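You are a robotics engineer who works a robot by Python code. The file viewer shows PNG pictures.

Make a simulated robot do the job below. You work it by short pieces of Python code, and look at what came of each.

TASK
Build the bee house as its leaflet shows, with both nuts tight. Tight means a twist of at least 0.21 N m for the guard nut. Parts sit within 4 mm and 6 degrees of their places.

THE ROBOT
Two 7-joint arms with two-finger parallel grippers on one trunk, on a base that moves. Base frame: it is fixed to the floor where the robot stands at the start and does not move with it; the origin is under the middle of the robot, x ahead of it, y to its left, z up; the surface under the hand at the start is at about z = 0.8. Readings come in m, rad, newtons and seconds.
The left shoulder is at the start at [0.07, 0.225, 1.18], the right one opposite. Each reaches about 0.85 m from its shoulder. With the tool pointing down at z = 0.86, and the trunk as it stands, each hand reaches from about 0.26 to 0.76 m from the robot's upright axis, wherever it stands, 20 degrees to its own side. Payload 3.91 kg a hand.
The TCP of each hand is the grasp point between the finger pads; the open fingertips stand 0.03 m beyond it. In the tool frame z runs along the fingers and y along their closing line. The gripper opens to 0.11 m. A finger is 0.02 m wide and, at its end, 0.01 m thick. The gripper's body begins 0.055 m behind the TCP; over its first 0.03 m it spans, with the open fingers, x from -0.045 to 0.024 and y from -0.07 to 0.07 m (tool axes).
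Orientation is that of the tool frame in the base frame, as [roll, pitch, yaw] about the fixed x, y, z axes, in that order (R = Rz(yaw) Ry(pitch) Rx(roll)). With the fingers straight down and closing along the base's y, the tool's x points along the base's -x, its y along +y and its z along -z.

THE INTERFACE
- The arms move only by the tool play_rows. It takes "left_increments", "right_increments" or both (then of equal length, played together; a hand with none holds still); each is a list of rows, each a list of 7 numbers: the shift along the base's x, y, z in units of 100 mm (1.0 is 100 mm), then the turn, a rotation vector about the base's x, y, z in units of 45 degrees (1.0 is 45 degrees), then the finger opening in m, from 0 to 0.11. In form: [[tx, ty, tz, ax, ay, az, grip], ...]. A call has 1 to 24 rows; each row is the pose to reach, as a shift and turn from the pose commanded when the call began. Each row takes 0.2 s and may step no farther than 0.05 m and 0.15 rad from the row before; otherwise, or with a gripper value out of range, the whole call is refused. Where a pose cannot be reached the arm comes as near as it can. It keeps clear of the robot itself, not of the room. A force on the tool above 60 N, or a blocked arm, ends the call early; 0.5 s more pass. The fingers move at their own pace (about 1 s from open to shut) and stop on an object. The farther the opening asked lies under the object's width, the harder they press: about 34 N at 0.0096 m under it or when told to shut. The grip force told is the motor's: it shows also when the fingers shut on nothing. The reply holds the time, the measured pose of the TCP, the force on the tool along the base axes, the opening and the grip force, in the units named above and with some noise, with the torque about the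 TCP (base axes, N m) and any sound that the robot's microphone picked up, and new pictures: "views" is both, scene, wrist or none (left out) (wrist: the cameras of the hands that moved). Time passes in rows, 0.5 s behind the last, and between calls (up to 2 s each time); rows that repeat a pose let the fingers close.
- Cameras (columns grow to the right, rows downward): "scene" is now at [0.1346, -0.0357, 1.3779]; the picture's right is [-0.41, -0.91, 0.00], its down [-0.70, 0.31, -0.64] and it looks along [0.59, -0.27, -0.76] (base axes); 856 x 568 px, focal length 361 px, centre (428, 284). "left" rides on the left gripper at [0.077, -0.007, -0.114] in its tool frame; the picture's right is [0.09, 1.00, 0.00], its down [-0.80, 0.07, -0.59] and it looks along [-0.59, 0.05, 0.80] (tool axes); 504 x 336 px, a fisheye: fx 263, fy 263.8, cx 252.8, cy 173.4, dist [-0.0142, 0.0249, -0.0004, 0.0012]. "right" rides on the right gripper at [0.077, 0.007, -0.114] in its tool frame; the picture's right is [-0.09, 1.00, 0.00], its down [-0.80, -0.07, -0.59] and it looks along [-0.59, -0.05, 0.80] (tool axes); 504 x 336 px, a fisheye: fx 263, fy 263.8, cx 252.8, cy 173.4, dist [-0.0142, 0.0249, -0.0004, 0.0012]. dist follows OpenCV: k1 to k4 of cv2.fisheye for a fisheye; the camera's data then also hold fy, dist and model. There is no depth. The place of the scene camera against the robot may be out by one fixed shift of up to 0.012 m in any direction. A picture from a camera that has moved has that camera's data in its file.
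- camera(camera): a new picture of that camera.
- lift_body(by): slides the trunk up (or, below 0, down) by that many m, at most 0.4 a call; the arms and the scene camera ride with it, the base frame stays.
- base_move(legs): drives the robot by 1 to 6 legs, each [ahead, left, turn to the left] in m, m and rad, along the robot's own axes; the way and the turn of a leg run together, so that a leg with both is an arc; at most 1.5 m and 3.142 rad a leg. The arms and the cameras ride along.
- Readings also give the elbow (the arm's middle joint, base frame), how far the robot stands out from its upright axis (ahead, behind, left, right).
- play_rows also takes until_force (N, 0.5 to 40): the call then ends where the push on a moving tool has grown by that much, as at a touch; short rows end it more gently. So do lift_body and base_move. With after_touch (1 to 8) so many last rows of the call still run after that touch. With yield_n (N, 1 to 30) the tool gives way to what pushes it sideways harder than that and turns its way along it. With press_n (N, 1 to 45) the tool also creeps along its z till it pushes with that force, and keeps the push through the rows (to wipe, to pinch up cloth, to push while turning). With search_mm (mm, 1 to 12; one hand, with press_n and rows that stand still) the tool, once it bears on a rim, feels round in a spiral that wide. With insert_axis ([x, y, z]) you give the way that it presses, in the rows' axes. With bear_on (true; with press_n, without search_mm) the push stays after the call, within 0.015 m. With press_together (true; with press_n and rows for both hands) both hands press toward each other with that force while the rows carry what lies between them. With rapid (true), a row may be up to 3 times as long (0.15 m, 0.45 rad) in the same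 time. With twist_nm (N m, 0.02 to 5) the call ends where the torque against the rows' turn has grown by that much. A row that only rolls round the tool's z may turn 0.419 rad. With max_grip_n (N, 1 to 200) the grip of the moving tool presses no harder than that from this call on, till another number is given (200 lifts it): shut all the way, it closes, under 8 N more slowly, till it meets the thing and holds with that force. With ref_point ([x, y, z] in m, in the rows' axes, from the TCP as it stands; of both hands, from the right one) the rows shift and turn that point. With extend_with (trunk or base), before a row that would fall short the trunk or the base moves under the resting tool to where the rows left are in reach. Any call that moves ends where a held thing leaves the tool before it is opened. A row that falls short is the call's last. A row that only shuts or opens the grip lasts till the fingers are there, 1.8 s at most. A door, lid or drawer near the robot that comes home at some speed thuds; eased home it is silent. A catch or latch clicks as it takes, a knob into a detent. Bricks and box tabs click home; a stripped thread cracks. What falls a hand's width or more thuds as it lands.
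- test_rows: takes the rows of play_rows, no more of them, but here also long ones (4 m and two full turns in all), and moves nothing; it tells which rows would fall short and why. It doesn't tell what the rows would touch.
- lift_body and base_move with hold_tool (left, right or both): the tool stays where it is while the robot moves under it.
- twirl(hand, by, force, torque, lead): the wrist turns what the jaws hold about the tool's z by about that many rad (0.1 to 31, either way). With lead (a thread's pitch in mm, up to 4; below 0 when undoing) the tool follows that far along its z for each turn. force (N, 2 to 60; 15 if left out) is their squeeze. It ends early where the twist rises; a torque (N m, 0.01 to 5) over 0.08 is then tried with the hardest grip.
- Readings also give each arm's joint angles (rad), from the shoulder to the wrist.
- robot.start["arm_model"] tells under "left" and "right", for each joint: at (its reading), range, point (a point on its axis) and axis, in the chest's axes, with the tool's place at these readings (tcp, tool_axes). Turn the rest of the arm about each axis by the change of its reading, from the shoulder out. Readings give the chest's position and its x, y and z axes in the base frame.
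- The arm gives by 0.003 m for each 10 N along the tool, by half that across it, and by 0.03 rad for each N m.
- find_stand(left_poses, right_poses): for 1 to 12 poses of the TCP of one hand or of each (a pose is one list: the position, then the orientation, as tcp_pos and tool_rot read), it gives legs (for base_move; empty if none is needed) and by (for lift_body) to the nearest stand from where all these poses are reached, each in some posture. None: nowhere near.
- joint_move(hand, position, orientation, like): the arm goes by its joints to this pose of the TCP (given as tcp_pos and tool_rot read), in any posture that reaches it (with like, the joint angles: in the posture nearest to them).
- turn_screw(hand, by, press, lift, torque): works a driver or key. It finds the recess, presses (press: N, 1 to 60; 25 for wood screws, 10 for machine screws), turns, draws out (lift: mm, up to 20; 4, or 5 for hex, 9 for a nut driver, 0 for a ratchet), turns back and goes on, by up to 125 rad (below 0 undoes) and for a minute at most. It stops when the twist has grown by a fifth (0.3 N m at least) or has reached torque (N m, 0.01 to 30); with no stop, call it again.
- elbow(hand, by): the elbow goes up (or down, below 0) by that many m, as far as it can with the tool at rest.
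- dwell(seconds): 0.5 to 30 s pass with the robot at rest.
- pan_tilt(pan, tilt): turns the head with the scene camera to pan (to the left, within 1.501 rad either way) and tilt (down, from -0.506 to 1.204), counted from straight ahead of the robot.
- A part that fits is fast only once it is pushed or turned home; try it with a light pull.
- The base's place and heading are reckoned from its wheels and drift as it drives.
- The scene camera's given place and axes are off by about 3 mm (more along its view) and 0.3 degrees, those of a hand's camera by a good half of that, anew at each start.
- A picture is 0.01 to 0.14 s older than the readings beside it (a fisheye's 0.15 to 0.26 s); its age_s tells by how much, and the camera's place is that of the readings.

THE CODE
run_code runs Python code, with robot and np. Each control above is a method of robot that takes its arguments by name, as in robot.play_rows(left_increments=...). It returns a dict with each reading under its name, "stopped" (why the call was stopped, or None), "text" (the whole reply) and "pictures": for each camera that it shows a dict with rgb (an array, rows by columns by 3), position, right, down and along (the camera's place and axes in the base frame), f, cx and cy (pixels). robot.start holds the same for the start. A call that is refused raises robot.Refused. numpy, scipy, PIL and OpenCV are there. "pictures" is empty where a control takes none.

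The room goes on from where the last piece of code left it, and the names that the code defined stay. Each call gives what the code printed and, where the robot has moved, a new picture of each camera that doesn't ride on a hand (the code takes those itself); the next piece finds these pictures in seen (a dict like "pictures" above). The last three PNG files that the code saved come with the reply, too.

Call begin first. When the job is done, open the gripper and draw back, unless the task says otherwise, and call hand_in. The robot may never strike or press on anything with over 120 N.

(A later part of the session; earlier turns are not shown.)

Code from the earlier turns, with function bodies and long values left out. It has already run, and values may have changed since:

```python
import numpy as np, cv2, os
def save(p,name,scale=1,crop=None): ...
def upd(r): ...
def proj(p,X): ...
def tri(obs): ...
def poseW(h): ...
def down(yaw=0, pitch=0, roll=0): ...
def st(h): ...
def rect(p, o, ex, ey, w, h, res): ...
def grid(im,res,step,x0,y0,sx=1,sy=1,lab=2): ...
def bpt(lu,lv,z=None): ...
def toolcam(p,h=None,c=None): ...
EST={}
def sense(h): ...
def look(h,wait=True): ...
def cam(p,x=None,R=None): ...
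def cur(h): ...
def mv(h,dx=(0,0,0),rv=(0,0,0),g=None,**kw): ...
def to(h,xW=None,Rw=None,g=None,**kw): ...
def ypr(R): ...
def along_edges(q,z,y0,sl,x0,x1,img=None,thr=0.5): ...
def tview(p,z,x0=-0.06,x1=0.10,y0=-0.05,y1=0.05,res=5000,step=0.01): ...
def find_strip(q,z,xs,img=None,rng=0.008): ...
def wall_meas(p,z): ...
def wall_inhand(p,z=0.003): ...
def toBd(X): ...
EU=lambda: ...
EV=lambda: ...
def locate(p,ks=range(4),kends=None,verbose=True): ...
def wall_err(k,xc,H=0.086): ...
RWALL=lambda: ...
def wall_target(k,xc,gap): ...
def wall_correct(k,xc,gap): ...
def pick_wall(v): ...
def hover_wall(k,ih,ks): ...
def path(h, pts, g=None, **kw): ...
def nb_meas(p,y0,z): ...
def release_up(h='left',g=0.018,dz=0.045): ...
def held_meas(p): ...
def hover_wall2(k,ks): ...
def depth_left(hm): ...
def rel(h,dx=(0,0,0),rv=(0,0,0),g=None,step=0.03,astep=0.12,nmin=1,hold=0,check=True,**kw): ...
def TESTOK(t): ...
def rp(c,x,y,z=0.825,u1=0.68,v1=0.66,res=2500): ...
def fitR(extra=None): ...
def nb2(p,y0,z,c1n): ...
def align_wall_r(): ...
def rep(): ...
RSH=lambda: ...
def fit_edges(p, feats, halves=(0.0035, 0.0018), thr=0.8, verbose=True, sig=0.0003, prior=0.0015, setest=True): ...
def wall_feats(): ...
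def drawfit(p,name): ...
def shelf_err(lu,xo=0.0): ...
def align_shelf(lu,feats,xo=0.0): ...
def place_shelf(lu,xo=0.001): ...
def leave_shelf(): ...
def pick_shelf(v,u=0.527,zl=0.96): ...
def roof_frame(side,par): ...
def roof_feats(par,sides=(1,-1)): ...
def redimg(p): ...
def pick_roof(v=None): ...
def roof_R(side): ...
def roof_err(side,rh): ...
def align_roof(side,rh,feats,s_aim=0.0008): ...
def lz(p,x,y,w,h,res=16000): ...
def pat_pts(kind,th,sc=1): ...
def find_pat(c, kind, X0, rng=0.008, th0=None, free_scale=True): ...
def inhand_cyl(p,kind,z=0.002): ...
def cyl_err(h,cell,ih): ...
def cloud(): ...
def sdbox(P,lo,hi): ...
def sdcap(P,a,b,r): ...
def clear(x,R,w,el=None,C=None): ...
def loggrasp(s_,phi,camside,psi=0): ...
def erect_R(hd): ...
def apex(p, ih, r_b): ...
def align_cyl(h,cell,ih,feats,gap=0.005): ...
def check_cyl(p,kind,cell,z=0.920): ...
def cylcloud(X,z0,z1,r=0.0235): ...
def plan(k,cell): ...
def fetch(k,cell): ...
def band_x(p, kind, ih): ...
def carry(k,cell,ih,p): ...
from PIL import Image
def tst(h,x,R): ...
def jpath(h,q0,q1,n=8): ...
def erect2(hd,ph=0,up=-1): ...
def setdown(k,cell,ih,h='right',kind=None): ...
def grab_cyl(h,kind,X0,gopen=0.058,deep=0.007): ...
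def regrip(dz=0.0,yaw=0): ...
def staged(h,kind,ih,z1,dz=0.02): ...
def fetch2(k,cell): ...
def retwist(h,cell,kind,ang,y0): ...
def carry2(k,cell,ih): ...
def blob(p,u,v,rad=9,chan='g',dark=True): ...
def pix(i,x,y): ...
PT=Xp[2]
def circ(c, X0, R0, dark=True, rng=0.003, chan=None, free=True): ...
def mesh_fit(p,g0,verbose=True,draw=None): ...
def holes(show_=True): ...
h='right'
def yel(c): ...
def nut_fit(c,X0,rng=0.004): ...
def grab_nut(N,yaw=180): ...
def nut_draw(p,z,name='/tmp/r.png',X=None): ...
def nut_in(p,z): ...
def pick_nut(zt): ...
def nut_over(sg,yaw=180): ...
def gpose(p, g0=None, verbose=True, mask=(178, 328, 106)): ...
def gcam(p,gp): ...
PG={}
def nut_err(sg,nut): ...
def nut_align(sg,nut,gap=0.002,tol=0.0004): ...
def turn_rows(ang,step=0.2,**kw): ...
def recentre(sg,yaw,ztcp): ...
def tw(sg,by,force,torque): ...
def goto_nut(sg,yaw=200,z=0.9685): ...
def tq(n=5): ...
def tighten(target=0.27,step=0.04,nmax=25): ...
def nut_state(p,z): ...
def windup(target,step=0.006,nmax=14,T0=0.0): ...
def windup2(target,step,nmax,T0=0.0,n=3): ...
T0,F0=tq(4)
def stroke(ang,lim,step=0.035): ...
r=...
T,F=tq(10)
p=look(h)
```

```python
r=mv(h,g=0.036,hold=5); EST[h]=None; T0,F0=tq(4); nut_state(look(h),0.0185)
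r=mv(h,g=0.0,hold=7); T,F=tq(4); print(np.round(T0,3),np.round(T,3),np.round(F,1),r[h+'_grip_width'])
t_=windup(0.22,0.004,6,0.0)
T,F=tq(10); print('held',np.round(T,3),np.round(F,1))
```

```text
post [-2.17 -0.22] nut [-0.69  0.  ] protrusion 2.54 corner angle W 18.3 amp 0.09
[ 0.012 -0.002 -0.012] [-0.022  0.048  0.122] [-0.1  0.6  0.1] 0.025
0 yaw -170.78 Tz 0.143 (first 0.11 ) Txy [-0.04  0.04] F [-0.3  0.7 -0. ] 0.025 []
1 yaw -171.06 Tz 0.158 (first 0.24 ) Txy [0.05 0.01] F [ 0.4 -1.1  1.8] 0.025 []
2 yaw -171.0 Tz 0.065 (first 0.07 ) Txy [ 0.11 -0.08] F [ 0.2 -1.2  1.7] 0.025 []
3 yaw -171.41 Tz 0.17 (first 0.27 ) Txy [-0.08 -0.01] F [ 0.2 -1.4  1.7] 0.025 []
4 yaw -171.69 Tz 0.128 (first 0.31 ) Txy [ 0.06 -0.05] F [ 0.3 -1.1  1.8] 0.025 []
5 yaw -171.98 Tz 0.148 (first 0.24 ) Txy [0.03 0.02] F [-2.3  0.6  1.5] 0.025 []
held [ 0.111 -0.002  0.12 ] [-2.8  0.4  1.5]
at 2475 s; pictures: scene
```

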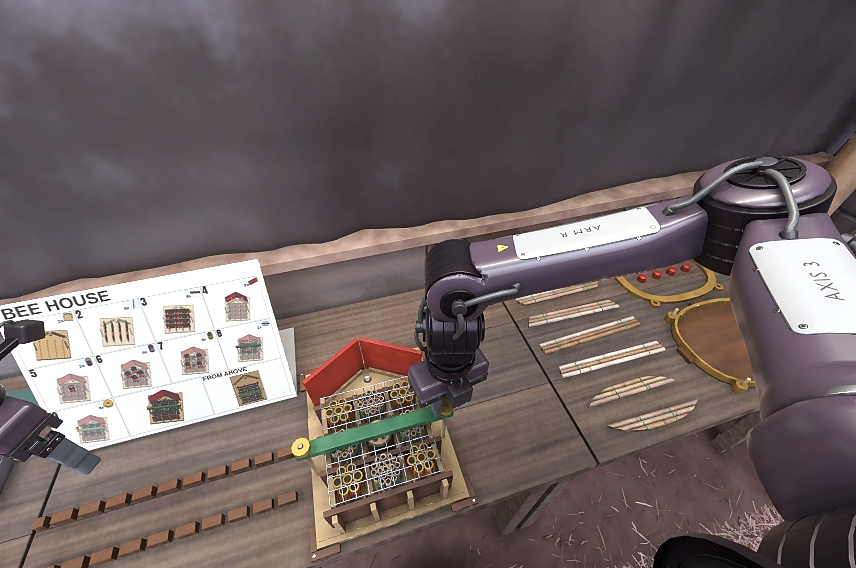

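```python
def creep_turn(target,ang,nmax,lim=0.4):
    for i in range(nmax):
        r=path(h,[(0,0,0,-ang*(k+1)/24) for k in range(24)],twist_nm=lim); seq=[r[h+'_ft_torque'][2]]; F=0
        for k in range(8): r2=upd(robot.dwell(seconds=0.5)); seq.append(r2[h+'_ft_torque'][2])
        x=[l for l in r['text'].split('\n') if not any(l.startswith(k) for k in ['t:','left_','right','trunk','robot x','stands','chest','head'])]
        res=np.mean(seq[3:]); print('yaw',round(ypr(poseW(h)[1])[2]%360,1),seq[:4],'rest',round(res,3),np.round(r2[h+'_mean force'],1),r[h+'_grip_width'],x)
        if res>=target or any('crack' in l for l in x): break
    return res
t_=creep_turn(0.24,0.08,10); nut_state(look(h),0.0185)
```

```text
yaw 183.4 [0.28, 0.22, 0.13, 0.14] rest 0.14 [-2.9  0.4  0. ] 0.025 []
yaw 178.8 [0.26, 0.21, 0.17, 0.18] rest 0.147 [-2.8  0.4  1.4] 0.025 []
yaw 174.4 [0.29, 0.16, 0.2, 0.19] rest 0.143 [-2.8  0.7  1.4] 0.025 []
yaw 169.5 [0.36, 0.24, 0.19, 0.17] rest 0.137 [-3.4  1.2  0.1] 0.025 []
yaw 165.4 [0.18, 0.16, 0.2, 0.19] rest 0.163 [ 0.1 -0.8 -0.1] 0.025 []
yaw 160.6 [0.47, 0.24, 0.23, 0.2] rest 0.165 [-3.8 -0.6  0. ] 0.025 []
yaw 156.2 [0.21, 0.18, 0.09, 0.15] rest 0.142 [-0.2 -0.4 -0.2] 0.025 []
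yaw 151.4 [0.38, 0.24, 0.22, 0.18] rest 0.18 [-2.4  1.  -0.1] 0.025 []
yaw 147.0 [0.19, 0.23, 0.19, 0.2] rest 0.147 [ 0.5 -0.7  0. ] 0.025 []
yaw 142.5 [0.38, 0.24, 0.2, 0.15] rest 0.173 [ 0.9 -0.8  1.5] 0.025 []
post [-1.72 -0.65] nut [-0.31 -0.3 ] protrusion 2.41 corner angle W 1.4 amp 0.16
at 2589 s; pictures: scene
```

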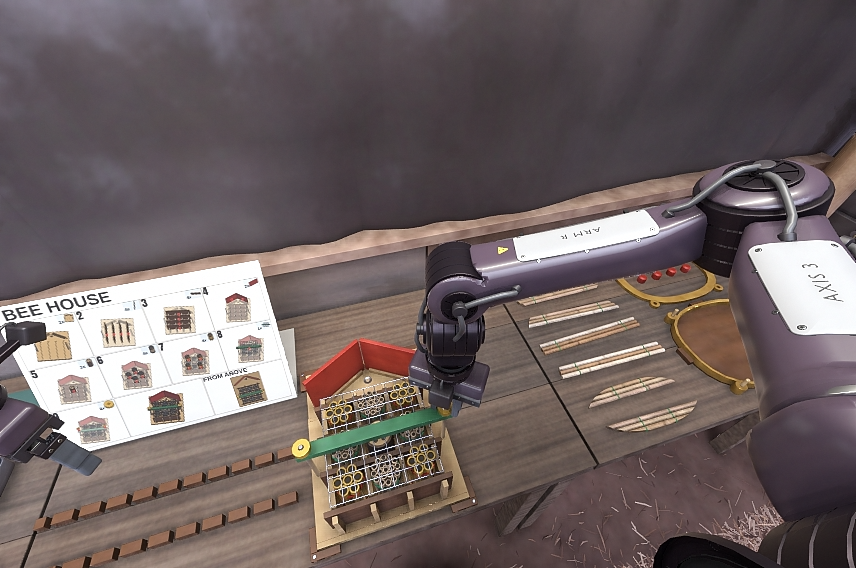

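```python
t_=creep_turn(0.24,0.10,12); nut_state(look(h),0.0185); st(h)
```

```text
yaw 136.7 [0.39, 0.2, 0.24, 0.21] rest 0.207 [-3.2  0.8  0. ] 0.025 []
yaw 130.9 [0.35, 0.23, 0.22, 0.23] rest 0.233 [-3.6 -1.1 -0.3] 0.0254 []
yaw 125.2 [0.43, 0.3, 0.27, 0.24] rest 0.227 [-3.4 -0.1  2.1] 0.0251 []
yaw 119.6 [0.48, 0.28, 0.24, 0.23] rest 0.227 [-2.6  1.3 -0.5] 0.0252 []
yaw 114.0 [0.46, 0.29, 0.26, 0.27] rest 0.24 [-3.9 -0.6  0.1] 0.0254 []
post [-1.74 -0.58] nut [-0.5  -0.31] protrusion 2.14 corner angle W 6.4 amp 0.17
right W [ 0.4765 -0.1548  0.966 ] rpy [-3.80e-01  6.00e-02  1.14e+02] F [-3.2 -2.2 -0.2] T [-0.01 -0.12  0.28] w 0.0254 gf 34.2 q [ 1.56  0.69 -1.87  1.98 -1.28 -0.14  0.86]
at 2650 s; pictures: scene
```

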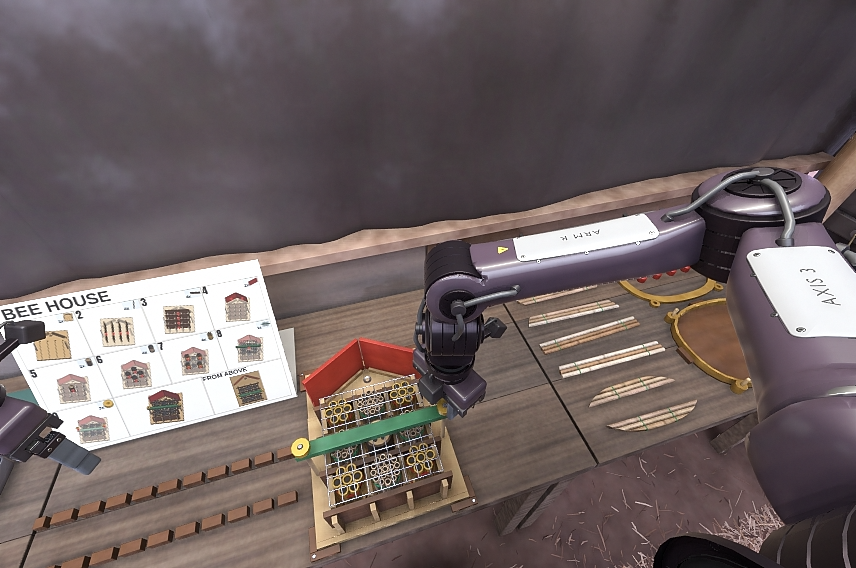

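```python
T,F=tq(12); print('held',np.round(T,3),np.round(F,1))
t_=creep_turn(0.275,0.07,7); T,F=tq(14); print('held',np.round(T,3),np.round(F,1)); nut_state(look(h),0.0185); st(h)
```

```text
held [-0.073 -0.116  0.231] [-3.9 -0.4  0. ]
yaw 110.2 [0.3, 0.24, 0.25, 0.24] rest 0.252 [-4.6 -0.8  0.1] 0.0253 []
yaw 106.0 [0.29, 0.33, 0.26, 0.26] rest 0.253 [-3.7  0.5 -0.4] 0.0256 []
yaw 101.8 [0.44, 0.35, 0.3, 0.26] rest 0.248 [-3.6 -0.5 -0.3] 0.0254 []
yaw 97.9 [0.47, 0.4, 0.25, 0.33] rest 0.268 [-3.2  1.1  0. ] 0.0255 []
yaw 94.0 [0.4, 0.31, 0.33, 0.2] rest 0.258 [-2.5  0.5 -0.3] 0.026 []
yaw 89.8 [0.46, 0.3, 0.31, 0.28] rest 0.263 [-3.8  0.2  0.2] 0.0265 []
yaw 85.8 [0.37, 0.31, 0.31, 0.31] rest 0.277 [-3.8 -0.5  0.9] 0.0262 []
held [0.034 0.096 0.234] [-4.2 -0.2  1.2]
post [-1.86 -0.48] nut [-0.59 -0.46] protrusion 2.18 corner angle W 14.4 amp 0.12
right W [ 0.4764 -0.1547  0.9661] rpy [-3.000e-02  1.700e-01  8.563e+01] F [-3.4 -1.7  0.7] T [-0.07 -0.01  0.23] w 0.0262 gf 34.0 q [ 1.53  0.68 -1.87  1.97 -1.29 -0.15  1.35]
at 2743 s; pictures: scene
```

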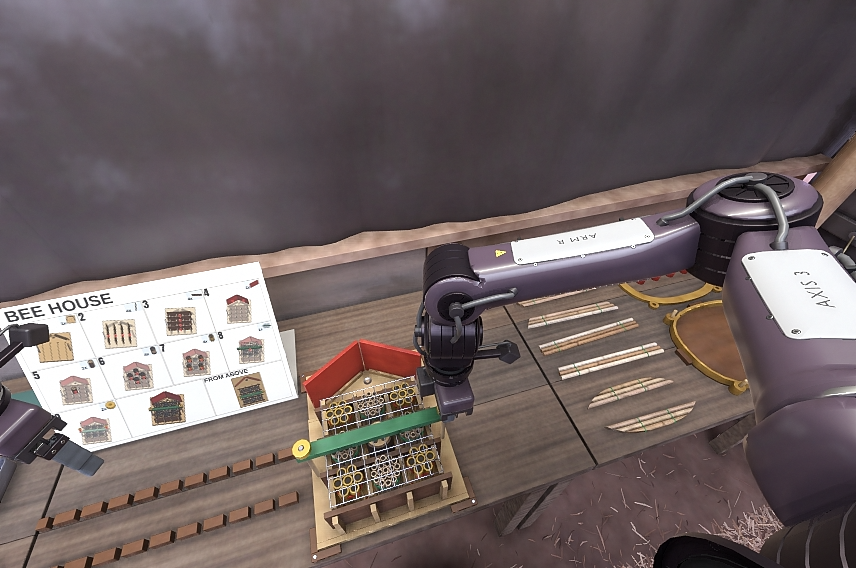

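```python
r=mv(h,g=0.038,hold=5); EST[h]=None
p,P=recentre(-1,187,0.9665); T0,F0=tq(8); nut_state(p,0.0185)
r=mv(h,g=0.0,hold=7); T,F=tq(3); print(np.round(T0,3),np.round(T,3),np.round(F,1),r[h+'_grip_width'])
for j in range(4):
    t_=creep_turn(0.30,0.07,2,0.5); T,F=tq(12); print('held',np.round(T-T0,3),np.round(F,1))
    if T[2]-T0[2]>=0.255: break
nut_state(look(h),0.0185)
```

```text
post in tool [-0.07  0.13 17.45] z 0.9665
post [-1.61 -0.33] nut [ 0.11 -0.35] protrusion 2.97 corner angle W 14.5 amp 0.15
[-0.005 -0.001  0.014] [-0.103  0.007  0.027] [-0.   1.2  0.1] 0.0252
yaw 183.6 [0.38, 0.34, 0.24, 0.17] rest 0.215 [-1.4  2.8  0.6] 0.0253 []
yaw 179.7 [0.47, 0.51, 0.37, 0.29] rest 0.325 [-2.2  0.4 -0.2] 0.0254 []
held [0.048 0.065 0.28 ] [-2.5  0.5  0. ]
post [-1.63 -0.51] nut [ 0.19 -0.43] protrusion 3.13 corner angle W 11.8 amp 0.1
at 2786 s; pictures: scene
```

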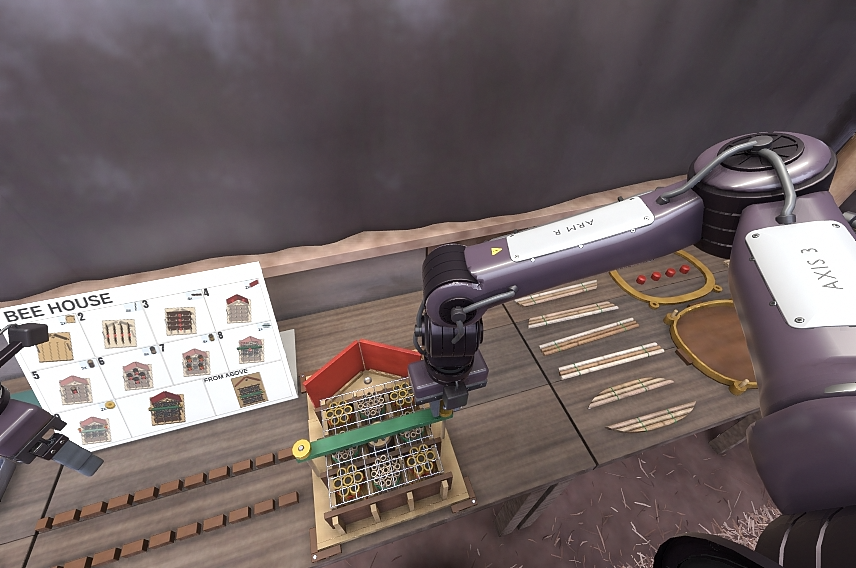

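```python
r=mv(h,g=0.04,hold=5); EST[h]=None
p,P=goto_nut(1,206,0.9665); T0,F0=tq(8); nut_state(p,0.0185)
r=mv(h,g=0.0,hold=7); T,F=tq(3); print(np.round(T0,3),np.round(T,3),np.round(F,1),r[h+'_grip_width'])
t_=creep_turn(0.30,0.04,2,0.5); T,F=tq(12); print('held',np.round(T-T0,3),np.round(F,1))
nut_state(look(h),0.0185)
```

```text
post in tool [ 0.27  0.71 39.38] z 0.9891
post in tool [ 3.000e-02 -2.700e-01  3.987e+01] z 0.989
post in tool [ 1.03 -0.03 17.33] z 0.966
post in tool [-0.49 -0.58 17.05] z 0.966
post [-1.49 -1.26] nut [-0.3  -1.39] protrusion 2.04 corner angle W 21.7 amp 0.17
[-0.006  0.     0.011] [ 0.097 -0.037  0.02 ] [0.5 2.8 1.3] 0.0254
yaw 205.2 [0.07, 0.06, 0.1, 0.07] rest 0.087 [-0.6 -1.9  0.1] 0.0254 ['stopped in row 23 (right hand): the torque grew by the amount asked; the commanded pose is now the measured one']
yaw 205.1 [0.08, 0.07, 0.08, 0.1] rest 0.107 [-0.  -2.3  0.3] 0.0254 ['stopped in row 15 (right hand): the torque grew by the amount asked; the commanded pose is now the measured one']
held [ 0.091 -0.058  0.168] [-0.4 -2.2 -0. ]
post [-1.78 -0.34] nut [-0.48 -0.73] protrusion 2.24 corner angle W 27.6 amp 0.39
at 2831 s; pictures: scene
```

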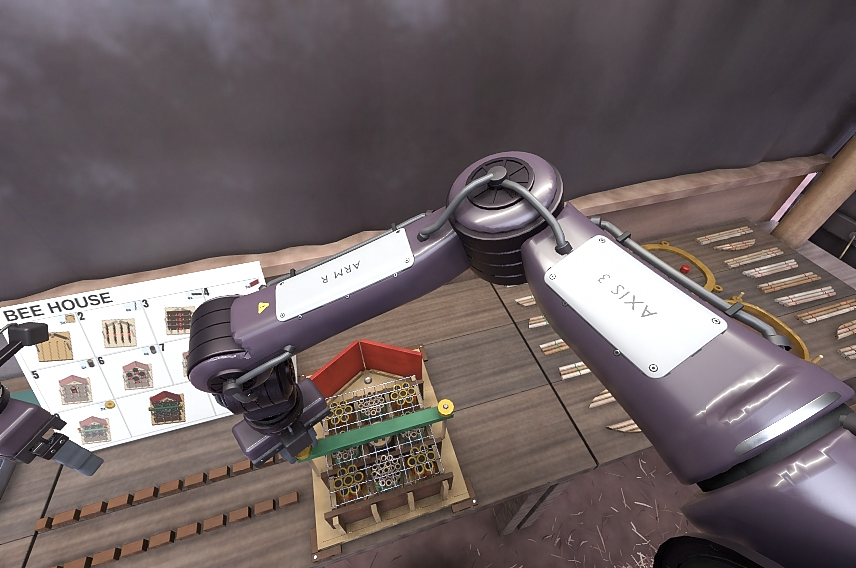

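```python
t_=windup(0.25,0.003,6,T0[2]); T,F=tq(14); print('held',np.round(T-T0,3),np.round(F,1))
r=mv(h,g=0.04,hold=5); EST[h]=None; p=look(h); nut_state(p,0.0185); save(p,'/tmp/a.png',6,crop=(180,70,330,190))
r=mv(h,[0,0,0.05],step=0.006,until_force=3); st(h)
```

```text
0 yaw -154.62 Tz 0.261 (first 0.24 ) Txy [ 0.05 -0.08] F [1.7 0.  2.2] 0.0254 []
held [ 0.052 -0.091  0.284] [1.9 0.9 2.3]
post [-1.53 -0.27] nut [-0.38 -0.31] protrusion 1.97 corner angle W 20.9 amp 0.15
right W [0.4759 0.0812 1.0165] rpy [  -0.44    0.23 -155.19] F [0.4 0.  0.3] T [0.   0.   0.03] w 0.0403 gf 0.0 q [ 1.76 -0.1  -1.92  1.55 -1.2   0.18 -0.35]
at 2845 s; pictures: scene, a.png
```

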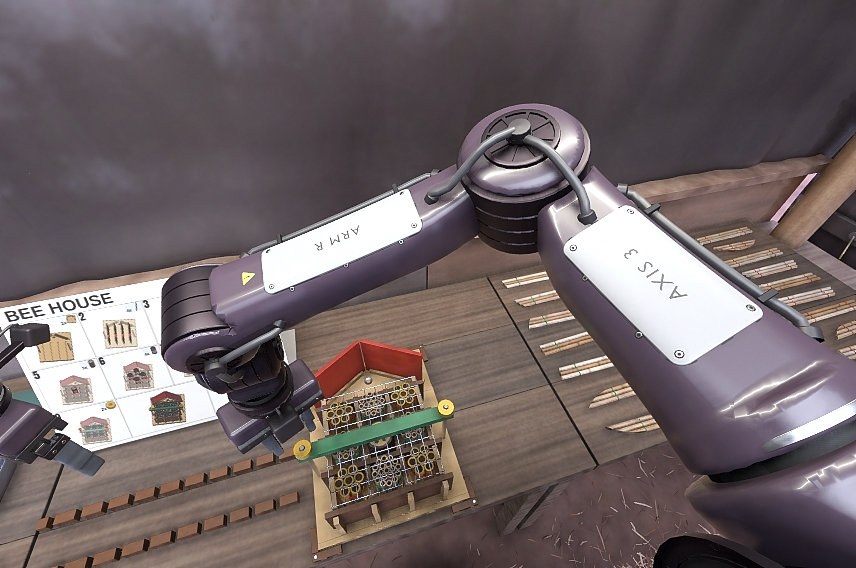

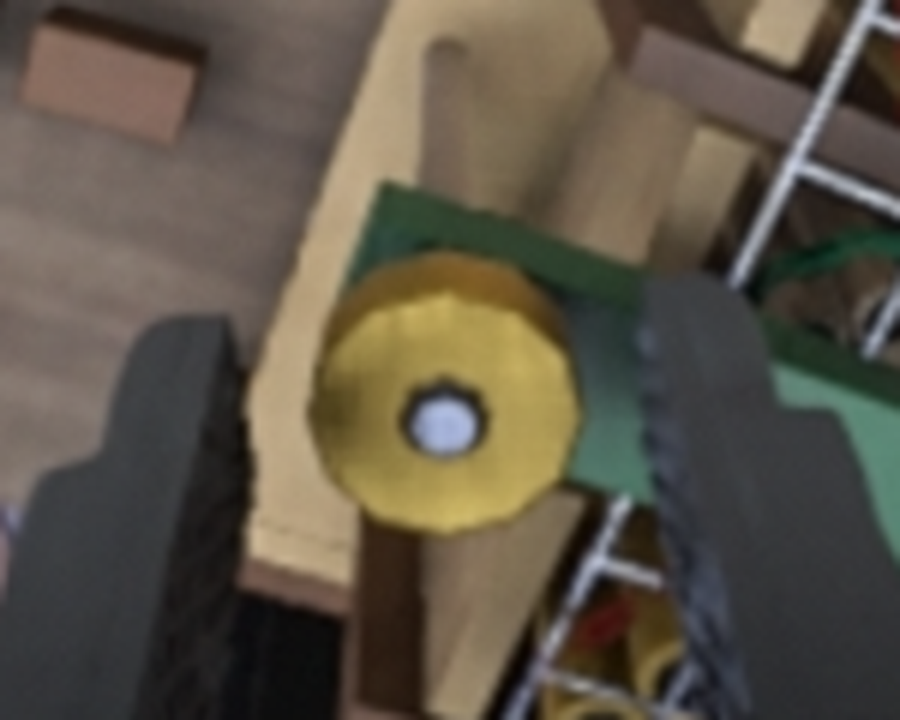

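```python
VW={}
for sg in [1,-1]:
    P=bpt(0,sg*0.118,PT)
    r=to(h,[P[0],P[1],1.01],None,g=0.07,step=0.025)
    for yaw in ([250,70] if sg>0 else [70,250]):
        R=down(yaw); 
        y0=ypr(cur(h)[1])[2]%360
        if abs(yaw-y0)>120: to(h,None,down((yaw+y0)/2))
        to(h,None,R); x=P+R.apply([0.012,0,0]); x[2]=0.995
        r=to(h,x,R,step=0.01); EST[h]=None; VW[sg,yaw]=[look(h) for i in range(3)]
        to(h,[P[0],P[1],1.01],R)
ims=[]
for k,ps in VW.items():
    out=[]; acc=0
    for p in ps:
        q=toolcam(p); a=np.asarray(p['rgb']).astype(float); z=p['xe'][2]-0.9485
        qb=dict(q); qb['rgb']=np.repeat(a[...,2:3],3,2); Xq,rq,sq=circ(qb,np.array([-0.013,0,z]),0.0031,dark=False,rng=0.004)
        qy=dict(q); qy['rgb']=np.repeat(np.clip((a[...,0]-a[...,2])*2,0,255)[...,None],3,2); Xo,ro,so=circ(qy,Xq,0.0137,dark=False,rng=0.002)
        qo=yel(q); Xo2,ro2,so2=circ(qo,Xq,0.0137,dark=False,rng=0.002)
        tn=(0.077-Xq[0])/(0.114+z); out.append([(Xo2[0]-Xq[0])/tn*1000,ro2*1000,(Xo2[1]-Xq[1])*1000])
        acc=acc+rect(q,[Xq[0]+0.022,Xq[1]-0.018,z],[0,1,0],[-1,0,0],0.036,0.04,12000).astype(float)/3
    print(k,np.round(np.mean(out,0),2),np.round(np.std(out,0),2)); ims.append(grid(np.clip(acc*1.15,0,255).astype(np.uint8),12000,0.005,-0.018,0.022,1,-1,1))
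Image.fromarray(np.hstack(ims)).save('/tmp/a.png')
```

```text
(1, 250) [ 1.47 13.27 -0.  ] [0.01 0.01 0.  ]
(1, 70) [ 1.49 13.37  0.07] [0.24 0.01 0.05]
(-1, 70) [ 2.17 13.38  0.16] [0.06 0.02 0.01]
(-1, 250) [ 2.   13.25  0.05] [0.03 0.01 0.05]
at 2876 s; pictures: scene, a.png
```

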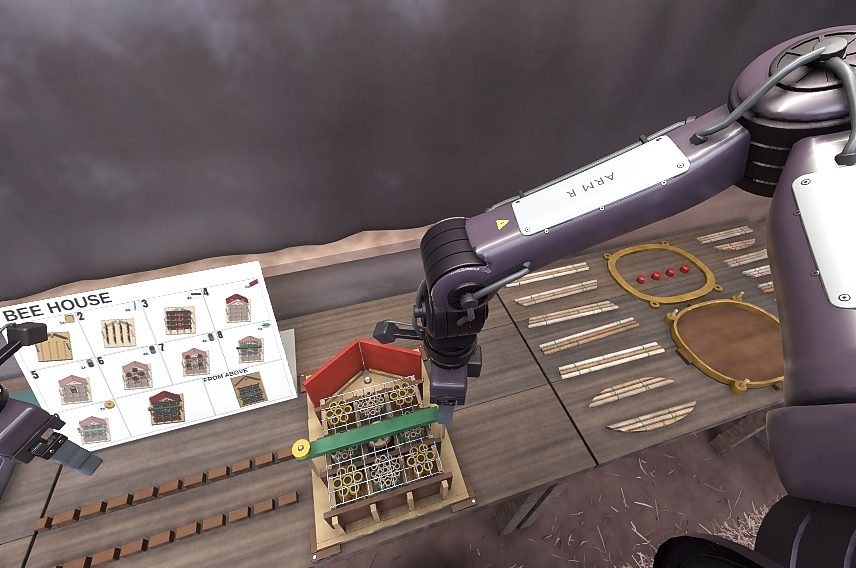

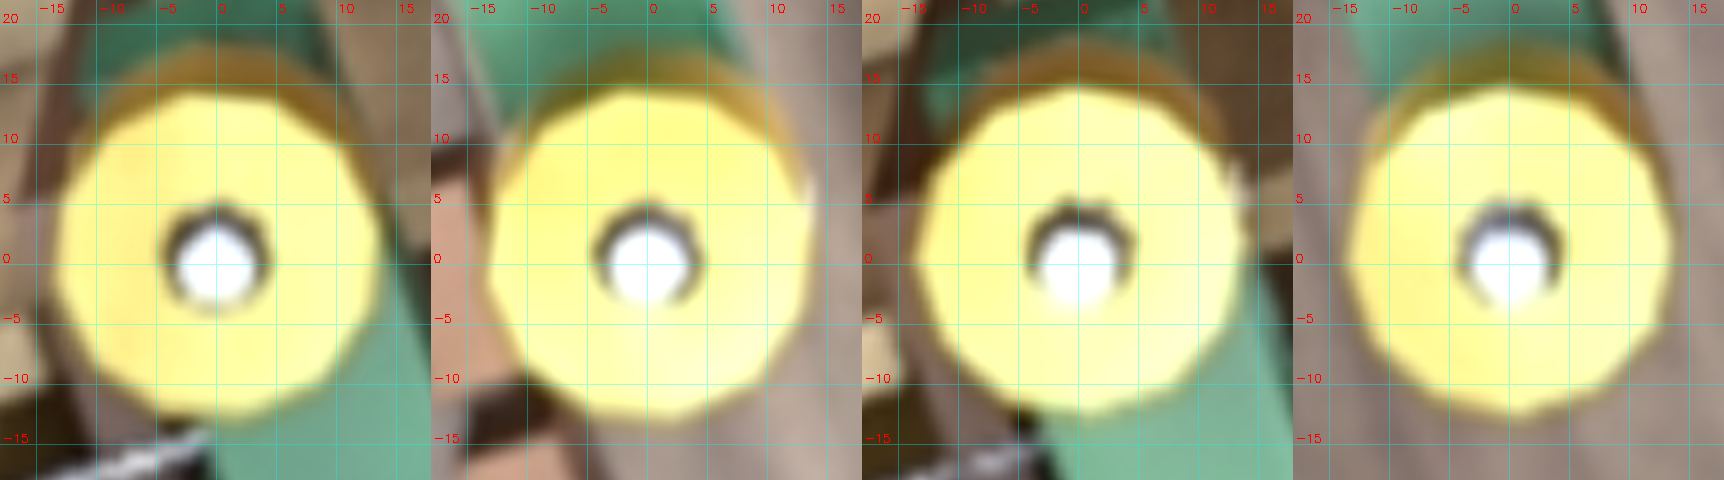

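```python
p,P=goto_nut(1,205,0.9665); T0,F0=tq(8); nut_state(p,0.017)
r=mv(h,g=0.0,hold=7); T,F=tq(3); print(np.round(T0,3),np.round(T,3),np.round(F,1),r[h+'_grip_width'])
for i in range(12):
    r=path(h,[(0,0,0,0.004)]); t1=r[h+'_ft_torque'][2]; upd(robot.dwell(seconds=1.0)); T,F=tq(4)
    print(i,'yaw',round(ypr(poseW(h)[1])[2]%360,2),'Tz',round(T[2]-T0[2],3),'(first',t1,')',np.round(F,1),r[h+'_grip_width'])
    if T[2]-T0[2]<-0.22: break
T,F=tq(8); print('held',np.round(T-T0,3),np.round(F,1))
```

```text
post in tool [-0.93  1.45 42.23] z 0.9905
post in tool [ 0.26  0.32 42.49] z 0.9911
post in tool [ 0.07 -0.58 41.67] z 0.9911
post in tool [ 0.34 -0.83 16.97] z 0.9659
post [ 0.06 -1.49] nut [ 1.36 -1.72] protrusion 2.2 corner angle W 21.5 amp 0.14
[ 0.014 -0.001 -0.005] [0.04  0.013 0.063] [-0.9  2.6 -0. ] 0.0252
0 yaw 205.27 Tz 0.118 (first 0.11 ) [-1.1  2.4  0.1] 0.0252
1 yaw 205.44 Tz 0.182 (first 0.15 ) [-1.2  2.5  0.1] 0.0252
2 yaw 205.55 Tz 0.045 (first 0.05 ) [-2.7  0.8  0.2] 0.0252
3 yaw 206.18 Tz -0.008 (first -0.06 ) [-2.6  3.8 -0. ] 0.0251
4 yaw 206.18 Tz 0.002 (first -0.01 ) [-2.6  3.7  0. ] 0.0251
5 yaw 206.18 Tz 0.02 (first 0.01 ) [-2.8  1.  -0. ] 0.0251
6 yaw 206.59 Tz 0.018 (first -0.1 ) [-2.8  0.7  0. ] 0.0251
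7 yaw 206.64 Tz 0.022 (first -0.05 ) [-4.7  1.2  0.1] 0.0251
8 yaw 207.16 Tz -0.03 (first -0.11 ) [-4.6  1.4 -0.1] 0.0251
9 yaw 207.16 Tz 0.018 (first 0.0 ) [-2.8  0.6  0.1] 0.0251
10 yaw 207.67 Tz -0.028 (first -0.12 ) [-3.2  0.8  0.2] 0.0251
11 yaw 207.67 Tz -0.0 (first -0.02 ) [-3.3  0.8 -0. ] 0.0251
held [ 0.062  0.066 -0.005] [-3.2  0.6  0. ]
at 2938 s; pictures: scene
```

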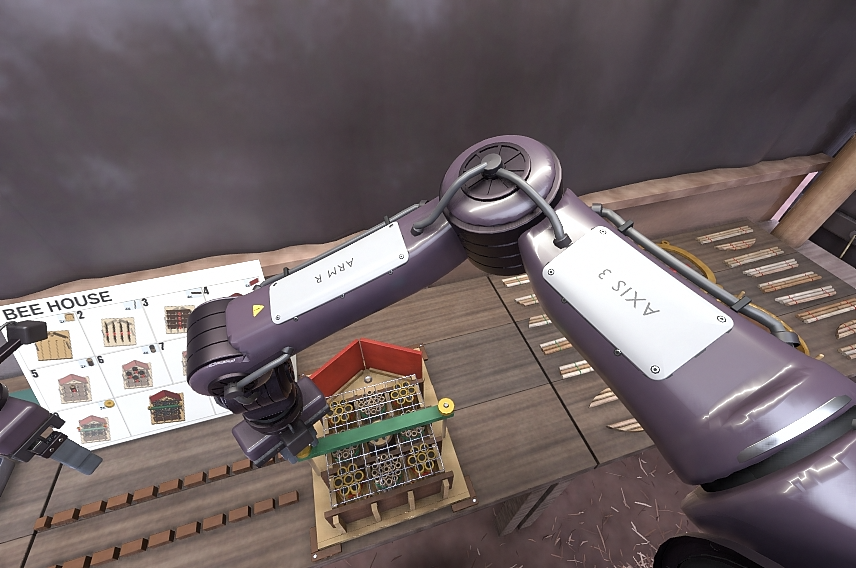

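```python
for sg in [1,-1]:
    obs=[]; obn=[]
    for yaw in [70,250]:
        for p in VW[sg,yaw]:
            gp=gpose(p,verbose=False,mask=(150,355,100)); q=gcam(p,gp); a=np.asarray(p['rgb']).astype(float)
            qb=dict(q); qb['rgb']=np.repeat(a[...,2:3],3,2); Xq,rq,sq=circ(qb,PG[sg],0.0031,dark=False,rng=0.003)
            Xo,ro,so=circ(yel(q),Xq+[0,0,0.002],0.0137,dark=False,rng=0.002)
            obs.append((q,*proj(q,Xq)[0])); obn.append((q,*proj(q,Xo)[0]))
            print(sg,yaw,np.round(Xq*1000,2),np.round(Xo*1000,2),'normal W',np.round((p['Re']*gp[0]).apply([0,0,-1])[:2]*1000,1),'mesh z at post',round((p['xe']+p['Re'].apply(gp[1]+gp[0].apply([PG[sg][0],0,0])))[2],4))
    print('post',np.round(tri(obs)[0]*1000,2),'nut top',np.round(tri(obn)[0]*1000,2))
```

```text
1 70 [-117.58    1.2   -31.3 ] [-117.56    1.16  -29.3 ] normal W [-0.3 -0.5] mesh z at post 0.9189
1 70 [-117.43    1.16  -31.3 ] [-117.78    1.07  -29.3 ] normal W [ 0.2 -0.1] mesh z at post 0.9186
1 70 [-117.43    1.16  -31.3 ] [-117.76    1.08  -29.3 ] normal W [-0.2 -0.2] mesh z at post 0.9186
1 250 [-118.13    1.02  -31.3 ] [-117.93    1.2   -29.3 ] normal W [ 0.  -0.1] mesh z at post 0.9178
1 250 [-118.23    1.52  -31.3 ] [-118.03    1.71  -29.3 ] normal W [ 0.  -0.1] mesh z at post 0.9168
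1 250 [-118.07    1.6   -31.3 ] [-117.85    1.76  -29.3 ] normal W [ 0.  -0.1] mesh z at post 0.917
post [-117.8     1.28  -30.8 ] nut top [-117.82    1.33  -29.27]
Traceback (most recent call last):
  File "code194", line 5, in <module>
    gp=gpose(p,verbose=False,mask=(150,355,100)); q=gcam(p,gp); a=np.asarray(p['rgb']).astype(float)
  File "code156", line 27, in gpose
    ob=np.array(ob); D=np.array([ray(q,u,v) for u,v in ob[:,5:]])
                                                       ~~^^^^^^
IndexError: too many indices for array: array is 1-dimensional, but 2 were indexed
at 2938 s; pictures: none, as the robot has not moved
```

```python
r=mv(h,g=0.04,hold=5); EST[h]=None; nut_state(look(h),0.017)
p,P=goto_nut(-1,181,0.9665); T0,F0=tq(8); nut_state(p,0.0175); nut_state(look(h),0.0175)
r=mv(h,g=0.0,hold=7); T,F=tq(3); print(np.round(T0,3),np.round(T,3),np.round(F,1),r[h+'_grip_width'])
for i in range(12):
    r=path(h,[(0,0,0,0.006)]); t1=r[h+'_ft_torque'][2]; upd(robot.dwell(seconds=1.0)); T,F=tq(4)
    print(i,'yaw',round(ypr(poseW(h)[1])[2]%360,2),'Tz',round(T[2]-T0[2],3),'(first',t1,')',np.round(F,1),r[h+'_grip_width'])
    if T[2]-T0[2]<-0.22: break
T,F=tq(8); print('held',np.round(T-T0,3),np.round(F,1))
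```

```text
post [-0.87 -0.7 ] nut [ 0.43 -0.83] protrusion 2.21 corner angle W 19.6 amp 0.17
post in tool [ 0.79  0.16 41.67] z 0.9904
post in tool [ 0.1  -0.86 42.26] z 0.9907
post in tool [ 0.44 -0.22 17.8 ] z 0.9667
post [-0.64 -0.62] nut [ 1.22 -0.6 ] protrusion 3.19 corner angle W 12.7 amp 0.07
post [-0.64 -0.61] nut [ 1.2  -0.67] protrusion 3.14 corner angle W 13.5 amp 0.17
[ 0.    -0.001 -0.001] [0.02  0.087 0.173] [-1.4  2.3  1.5] 0.0254
0 yaw 181.6 Tz 0.369 (first 0.28 ) [-1.2  2.4  1.1] 0.0254
1 yaw 182.18 Tz 0.331 (first 0.09 ) [ 0.2 -1.1  1.2] 0.0253
2 yaw 182.64 Tz 0.234 (first 0.02 ) [ 0.2 -1.3  1.2] 0.0253
3 yaw 182.64 Tz 0.274 (first 0.3 ) [ 0.  -1.3  1.1] 0.0252
4 yaw 183.09 Tz 0.276 (first 0.16 ) [-2.6  0.4  1.1] 0.0252
5 yaw 183.32 Tz 0.104 (first 0.06 ) [ 0.4 -0.6  0.1] 0.0252
6 yaw 183.67 Tz 0.096 (first 0.03 ) [ 0.2 -1.1  1.3] 0.0252
7 yaw 183.9 Tz 0.014 (first 0.03 ) [ 0.2 -1.2  1.4] 0.0251
8 yaw 184.01 Tz 0.056 (first -0.09 ) [ 0.2 -1.   0.1] 0.0251
9 yaw 184.3 Tz 0.204 (first -0.01 ) [ 0.1 -1.1  0.1] 0.0251
10 yaw 184.76 Tz 0.109 (first -0.11 ) [ 0.2 -0.8 -0.1] 0.0251
11 yaw 185.27 Tz 0.051 (first -0.12 ) [ 0.3 -0.9 -0.1] 0.0251
held [-0.242  0.054  0.045] [ 0.2 -0.9  0.1]
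at 3004 s; pictures: scene
```

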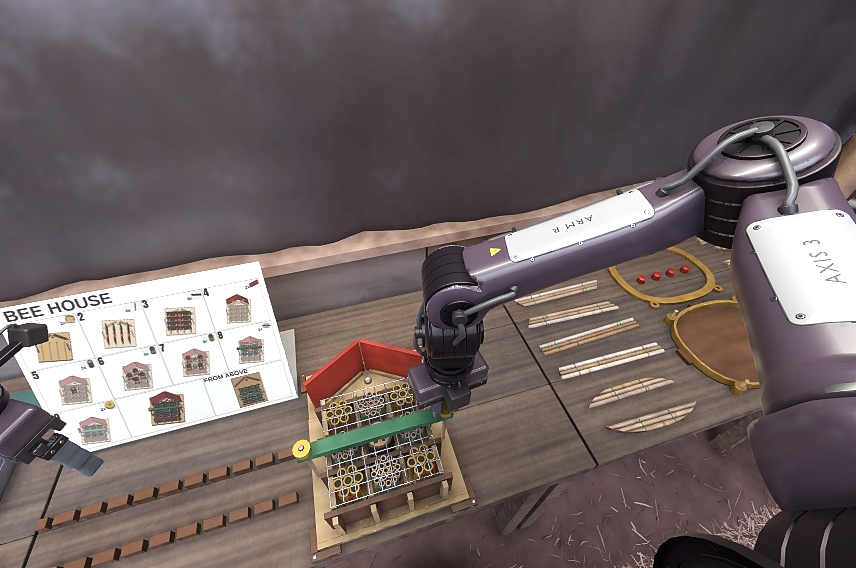

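```python
def unwind(T0,nmax,step=0.008,target=-0.22):
    for i in range(nmax):
        r=path(h,[(0,0,0,step)]); t1=r[h+'_ft_torque'][2]; upd(robot.dwell(seconds=1.0)); T,F=tq(4)
        print(i,'yaw',round(ypr(poseW(h)[1])[2]%360,2),'Tz',round(T[2]-T0[2],3),'(first',t1,')',np.round(F,1),r[h+'_grip_width'])
        if T[2]-T0[2]<target: break
    T,F=tq(8); print('held',np.round(T-T0,3),np.round(F,1))
unwind(T0,20)
r=mv(h,g=0.04,hold=5); EST[h]=None
for i in range(3): nut_state(look(h),0.0175)
```

```text
0 yaw 185.27 Tz 0.039 (first -0.12 ) [ 0.2 -1.1 -0.1] 0.0251
1 yaw 185.79 Tz -0.069 (first -0.19 ) [ 0.2 -1.2  1.6] 0.0251
2 yaw 186.3 Tz 0.074 (first -0.16 ) [-2.1  0.7  1.3] 0.0251
3 yaw 186.76 Tz 0.021 (first -0.32 ) [-1.2  3.1  0.8] 0.0251
4 yaw 187.22 Tz -0.116 (first -0.18 ) [1.8 1.9 1. ] 0.0251
5 yaw 187.68 Tz -0.139 (first -0.25 ) [-0.3  2.9  1.4] 0.0251
6 yaw 188.25 Tz -0.024 (first -0.2 ) [-2.6  1.   1.2] 0.0251
7 yaw 188.65 Tz -0.044 (first -0.22 ) [-2.7  0.5  1.3] 0.0251
8 yaw 189.22 Tz 0.016 (first -0.22 ) [-2.5  0.9  0.1] 0.0251
9 yaw 189.57 Tz -0.076 (first -0.1 ) [ 0.2 -0.9 -0.1] 0.0251
10 yaw 189.97 Tz -0.101 (first -0.31 ) [-2.8  0.9  0.2] 0.0251
11 yaw 190.54 Tz -0.099 (first -0.24 ) [-2.3  0.8  0.1] 0.0251
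12 yaw 190.94 Tz 0.009 (first -0.34 ) [-0.1 -0.9  0.2] 0.0251
13 yaw 191.4 Tz -0.131 (first -0.22 ) [2.  1.3 1.3] 0.0251
14 yaw 191.86 Tz -0.136 (first -0.25 ) [ 0.4 -1.   1.7] 0.0251
15 yaw 192.26 Tz 0.039 (first -0.26 ) [ 0.4 -1.2  1.3] 0.0251
16 yaw 192.78 Tz -0.089 (first -0.13 ) [-0.6  3.   1.3] 0.0251
17 yaw 193.12 Tz -0.111 (first -0.25 ) [-0.6  3.   1.1] 0.0251
18 yaw 193.58 Tz -0.119 (first -0.22 ) [-0.9  3.6  1.1] 0.0251
19 yaw 194.15 Tz -0.001 (first -0.2 ) [ 1.6  2.5 -0. ] 0.0251
held [-0.066 -0.042 -0.042] [ 1.9  2.  -0.1]
post [-0.08 -0.72] nut [ 1.89 -0.55] protrusion 3.36 corner angle W 20.7 amp 0.09
post [-0.   -0.73] nut [ 1.91 -0.6 ] protrusion 3.27 corner angle W 19.1 amp 0.11
post [ 0.01 -0.74] nut [ 1.86 -0.6 ] protrusion 3.17 corner angle W 19.3 amp 0.12
at 3079 s; pictures: scene
```

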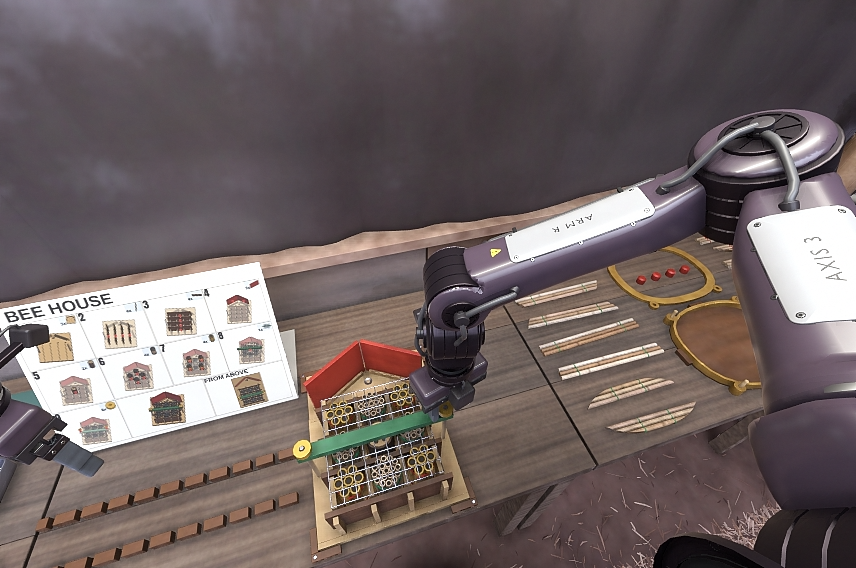

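```python
p,P=recentre(-1,191,0.9665); r=mv(h,g=0.0,hold=7); T,F=tq(3); print(np.round(T,3),np.round(F,1),r[h+'_grip_width'])
for j in range(7):
    t_=creep_turn(0.5,0.06,1,0.6); T,F=tq(10); print('held',np.round(T-T0,3),np.round(F,1))
    if T[2]-T0[2]>=0.29 and j>=2: break
r=mv(h,g=0.04,hold=5); EST[h]=None
for i in range(3): nut_state(look(h),0.0175)
```

```text
post in tool [ 1.75 -0.48 16.59] z 0.9658
post in tool [-0.39 -0.18 17.18] z 0.9659
[-0.01   0.003  0.173] [0.3 0.3 0.2] 0.0251
yaw 188.2 [0.45, 0.41, 0.34, 0.15] rest 0.265 [ 0.3 -1.2 -0.1] 0.0253 []
held [ 0.023 -0.022  0.234] [ 0.4 -1.2  0. ]
yaw 184.6 [0.44, 0.4, 0.34, 0.24] rest 0.265 [-2.4  0.9  0.2] 0.0253 []
held [0.052 0.042 0.25 ] [-2.3  0.1  0.2]
yaw 181.0 [0.46, 0.42, 0.4, 0.38] rest 0.4 [ 0.1 -0.8  0.1] 0.0255 []
held [-0.017  0.     0.308] [ 0.2 -1.  -0. ]
post [-2.12 -0.13] nut [-0.36 -0.05] protrusion 3.01 corner angle W 11.6 amp 0.2
post [-2.08 -0.12] nut [-0.31 -0.1 ] protrusion 3.02 corner angle W 10.4 amp 0.18
post [-2.07 -0.16] nut [-0.35 -0.07] protrusion 2.94 corner angle W 11.3 amp 0.16
at 3135 s; pictures: scene
```

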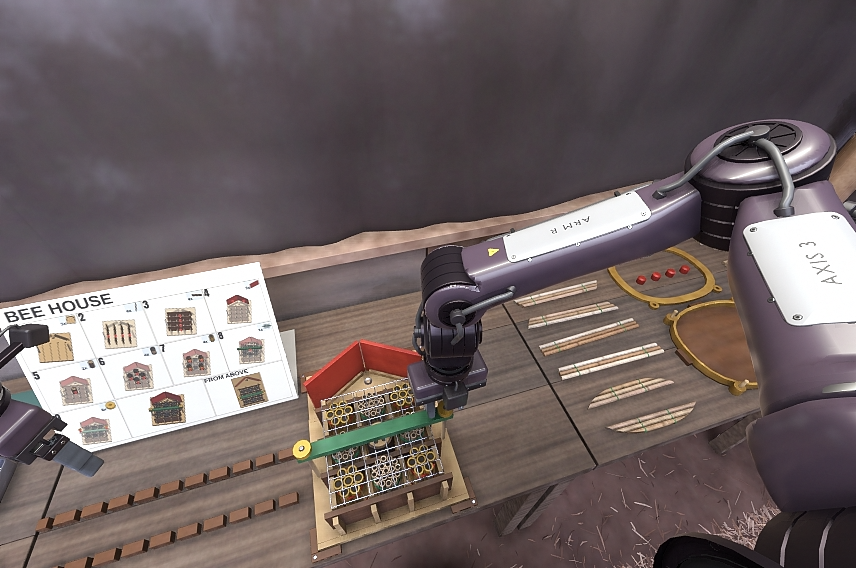

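```python
p,P=goto_nut(1,207,0.9665); T0,F0=tq(8)
for i in range(3): nut_state(look(h),0.017)
r=mv(h,g=0.0,hold=7); T,F=tq(3); print(np.round(T0,3),np.round(T,3),np.round(F,1),r[h+'_grip_width'])
unwind(T0,20)
r=mv(h,g=0.04,hold=5); EST[h]=None
for i in range(3): nut_state(look(h),0.017)
```

```text
post in tool [ 0.32  2.96 40.56] z 0.9897
post in tool [ 0.12  0.4  39.62] z 0.9885
post in tool [ 0.66 -1.27 40.13] z 0.9884
post in tool [-0.21 -0.05 39.33] z 0.9884
post in tool [-0.05 -0.42 17.7 ] z 0.9666
post [ 0.07 -1.22] nut [ 1.53 -1.34] protrusion 2.48 corner angle W 21.2 amp 0.16
post [ 0.07 -1.22] nut [ 1.59 -1.35] protrusion 2.58 corner angle W 22.5 amp 0.17
post [ 0.12 -1.16] nut [ 1.51 -1.26] protrusion 2.36 corner angle W 20.4 amp 0.2
[-0.     0.017  0.   ] [0.127 0.033 0.033] [-1.   2.4  0.3] 0.025
0 yaw 207.44 Tz -0.018 (first -0.07 ) [-1.2  2.3  1.8] 0.025
1 yaw 207.9 Tz -0.032 (first -0.13 ) [-0.9  2.7  1.9] 0.025
2 yaw 208.48 Tz -0.045 (first -0.17 ) [-1.   2.6  2. ] 0.025
3 yaw 208.82 Tz -0.05 (first -0.12 ) [-1.2  2.6  2. ] 0.025
4 yaw 209.34 Tz -0.038 (first -0.23 ) [-0.8  2.9  0. ] 0.025
5 yaw 209.74 Tz -0.05 (first -0.13 ) [-0.7  2.4  1.9] 0.025
6 yaw 210.25 Tz -0.045 (first -0.13 ) [-0.9  2.6  1.8] 0.025
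7 yaw 210.77 Tz -0.035 (first -0.12 ) [-2.5  3.4  2.1] 0.025
8 yaw 210.77 Tz -0.025 (first -0.03 ) [-2.5  3.3  1.9] 0.025
9 yaw 211.46 Tz -0.028 (first -0.23 ) [-1.1  2.7  2. ] 0.025
10 yaw 211.91 Tz -0.048 (first -0.22 ) [-0.9  2.8  2.1] 0.025
11 yaw 212.43 Tz -0.038 (first -0.16 ) [-2.5  3.9  2.3] 0.025
12 yaw 212.83 Tz -0.032 (first -0.24 ) [-0.3  2.8  2.2] 0.025
13 yaw 213.4 Tz -0.04 (first -0.15 ) [-1.4  2.7  2. ] 0.0249
14 yaw 213.86 Tz -0.032 (first -0.24 ) [-2.9  1.5  2.5] 0.0249
15 yaw 214.21 Tz -0.04 (first -0.27 ) [-2.3  1.3  2.6] 0.0251
16 yaw 214.78 Tz -0.02 (first -0.13 ) [-2.5  1.9  0.2] 0.0251
17 yaw 215.24 Tz -0.03 (first -0.21 ) [-2.9  2.   2.7] 0.0251
18 yaw 215.58 Tz -0.025 (first -0.12 ) [-0.6  3.7  0.2] 0.0251
19 yaw 216.04 Tz -0.038 (first -0.15 ) [-1.1  3.9 -0.2] 0.0251
held [ 0.031 -0.036 -0.021] [-1.2  4.  -0.1]
post [ 0.6  -0.74] nut [ 2.11 -0.7 ] protrusion 2.57 corner angle W 27.6 amp 0.2
post [ 0.61 -0.75] nut [ 2.08 -0.81] protrusion 2.5 corner angle W 28.3 amp 0.14
post [ 0.61 -0.75] nut [ 2.07 -0.74] protrusion 2.48 corner angle W 26.0 amp 0.1
at 3233 s; pictures: scene
```

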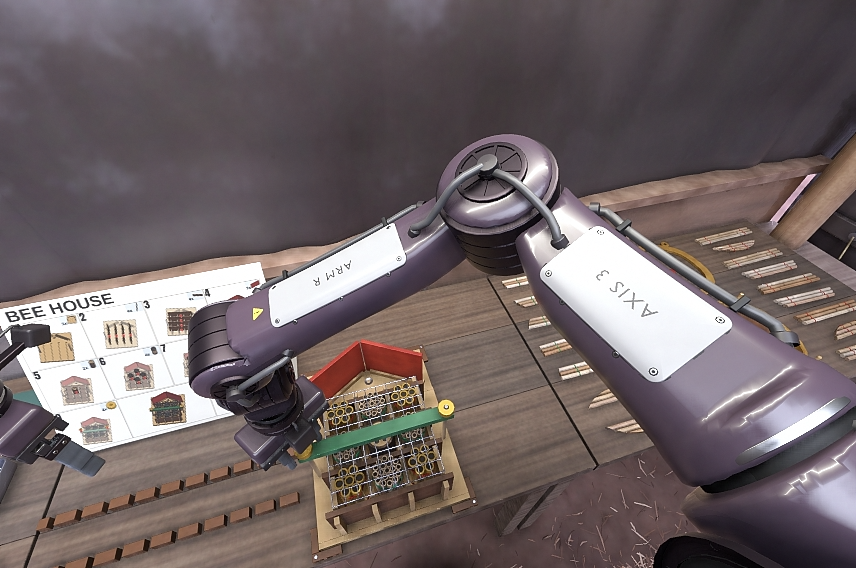

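```python
p,P=recentre(1,214,0.9665); r=mv(h,g=0.0,hold=7); T,F=tq(3); print(np.round(T,3),np.round(F,1),r[h+'_grip_width'])
for j in range(7):
    t_=creep_turn(0.5,0.04,1,0.55); T,F=tq(6); print('held',np.round(T-T0,3),np.round(F,1))
    if T[2]-T0[2]>=0.25 or ypr(poseW(h)[1])[2]%360<201: break
r=mv(h,g=0.04,hold=5); EST[h]=None
for i in range(3): nut_state(look(h),0.017)
```

```text
post in tool [-0.1  -0.42 17.71] z 0.9662
[0.063 0.017 0.06 ] [-0.9  2.4  0. ] 0.0249
yaw 212.2 [0.16, 0.12, 0.14, 0.11] rest 0.11 [-0.9  3.   0.2] 0.0249 []
held [ 0.025 -0.032  0.113] [-0.8  2.8 -0. ]
yaw 210.1 [0.25, 0.13, 0.11, 0.12] rest 0.112 [-1.8  1.7  0.4] 0.0249 []
held [0.078 0.006 0.123] [-2.3  1.7 -0. ]
yaw 207.3 [0.28, 0.16, 0.14, 0.15] rest 0.125 [-1.2  4.   0.1] 0.0249 []
held [ 0.04  -0.022  0.095] [-1.1  3.7 -0.1]
yaw 205.9 [0.46, 0.46, 0.41, 0.43] rest 0.433 [-0.9  3.6 -0. ] 0.0249 []
held [ 0.068 -0.016  0.407] [-0.7  3.5  0. ]
post [-0.37 -1.35] nut [ 0.89 -1.56] protrusion 2.15 corner angle W 21.9 amp 0.16
post [-0.36 -1.4 ] nut [ 0.87 -1.62] protrusion 2.09 corner angle W 21.4 amp 0.16
post [-0.38 -1.4 ] nut [ 0.86 -1.67] protrusion 2.1 corner angle W 22.1 amp 0.17
at 3291 s; pictures: scene
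```

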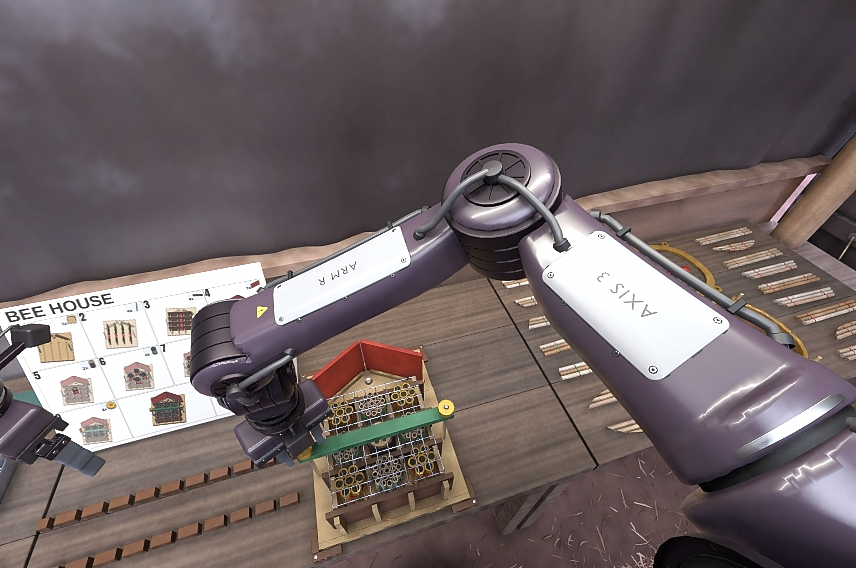

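```python
print(st('right'))
p=look('right'); save(p,'now_r.png',2)
```

```text
right W [0.4777 0.0799 0.967 ] rpy [-1.5000e-01  2.3000e-01 -1.5519e+02] F [0.6 0.7 0.1] T [-0.02 -0.05 -0.01] w 0.0403 gf 0.0 q [ 1.66 -0.14 -2.    1.48 -1.14  0.12 -0.38] 
None
at 3291 s; pictures: scene, now_r.png
```

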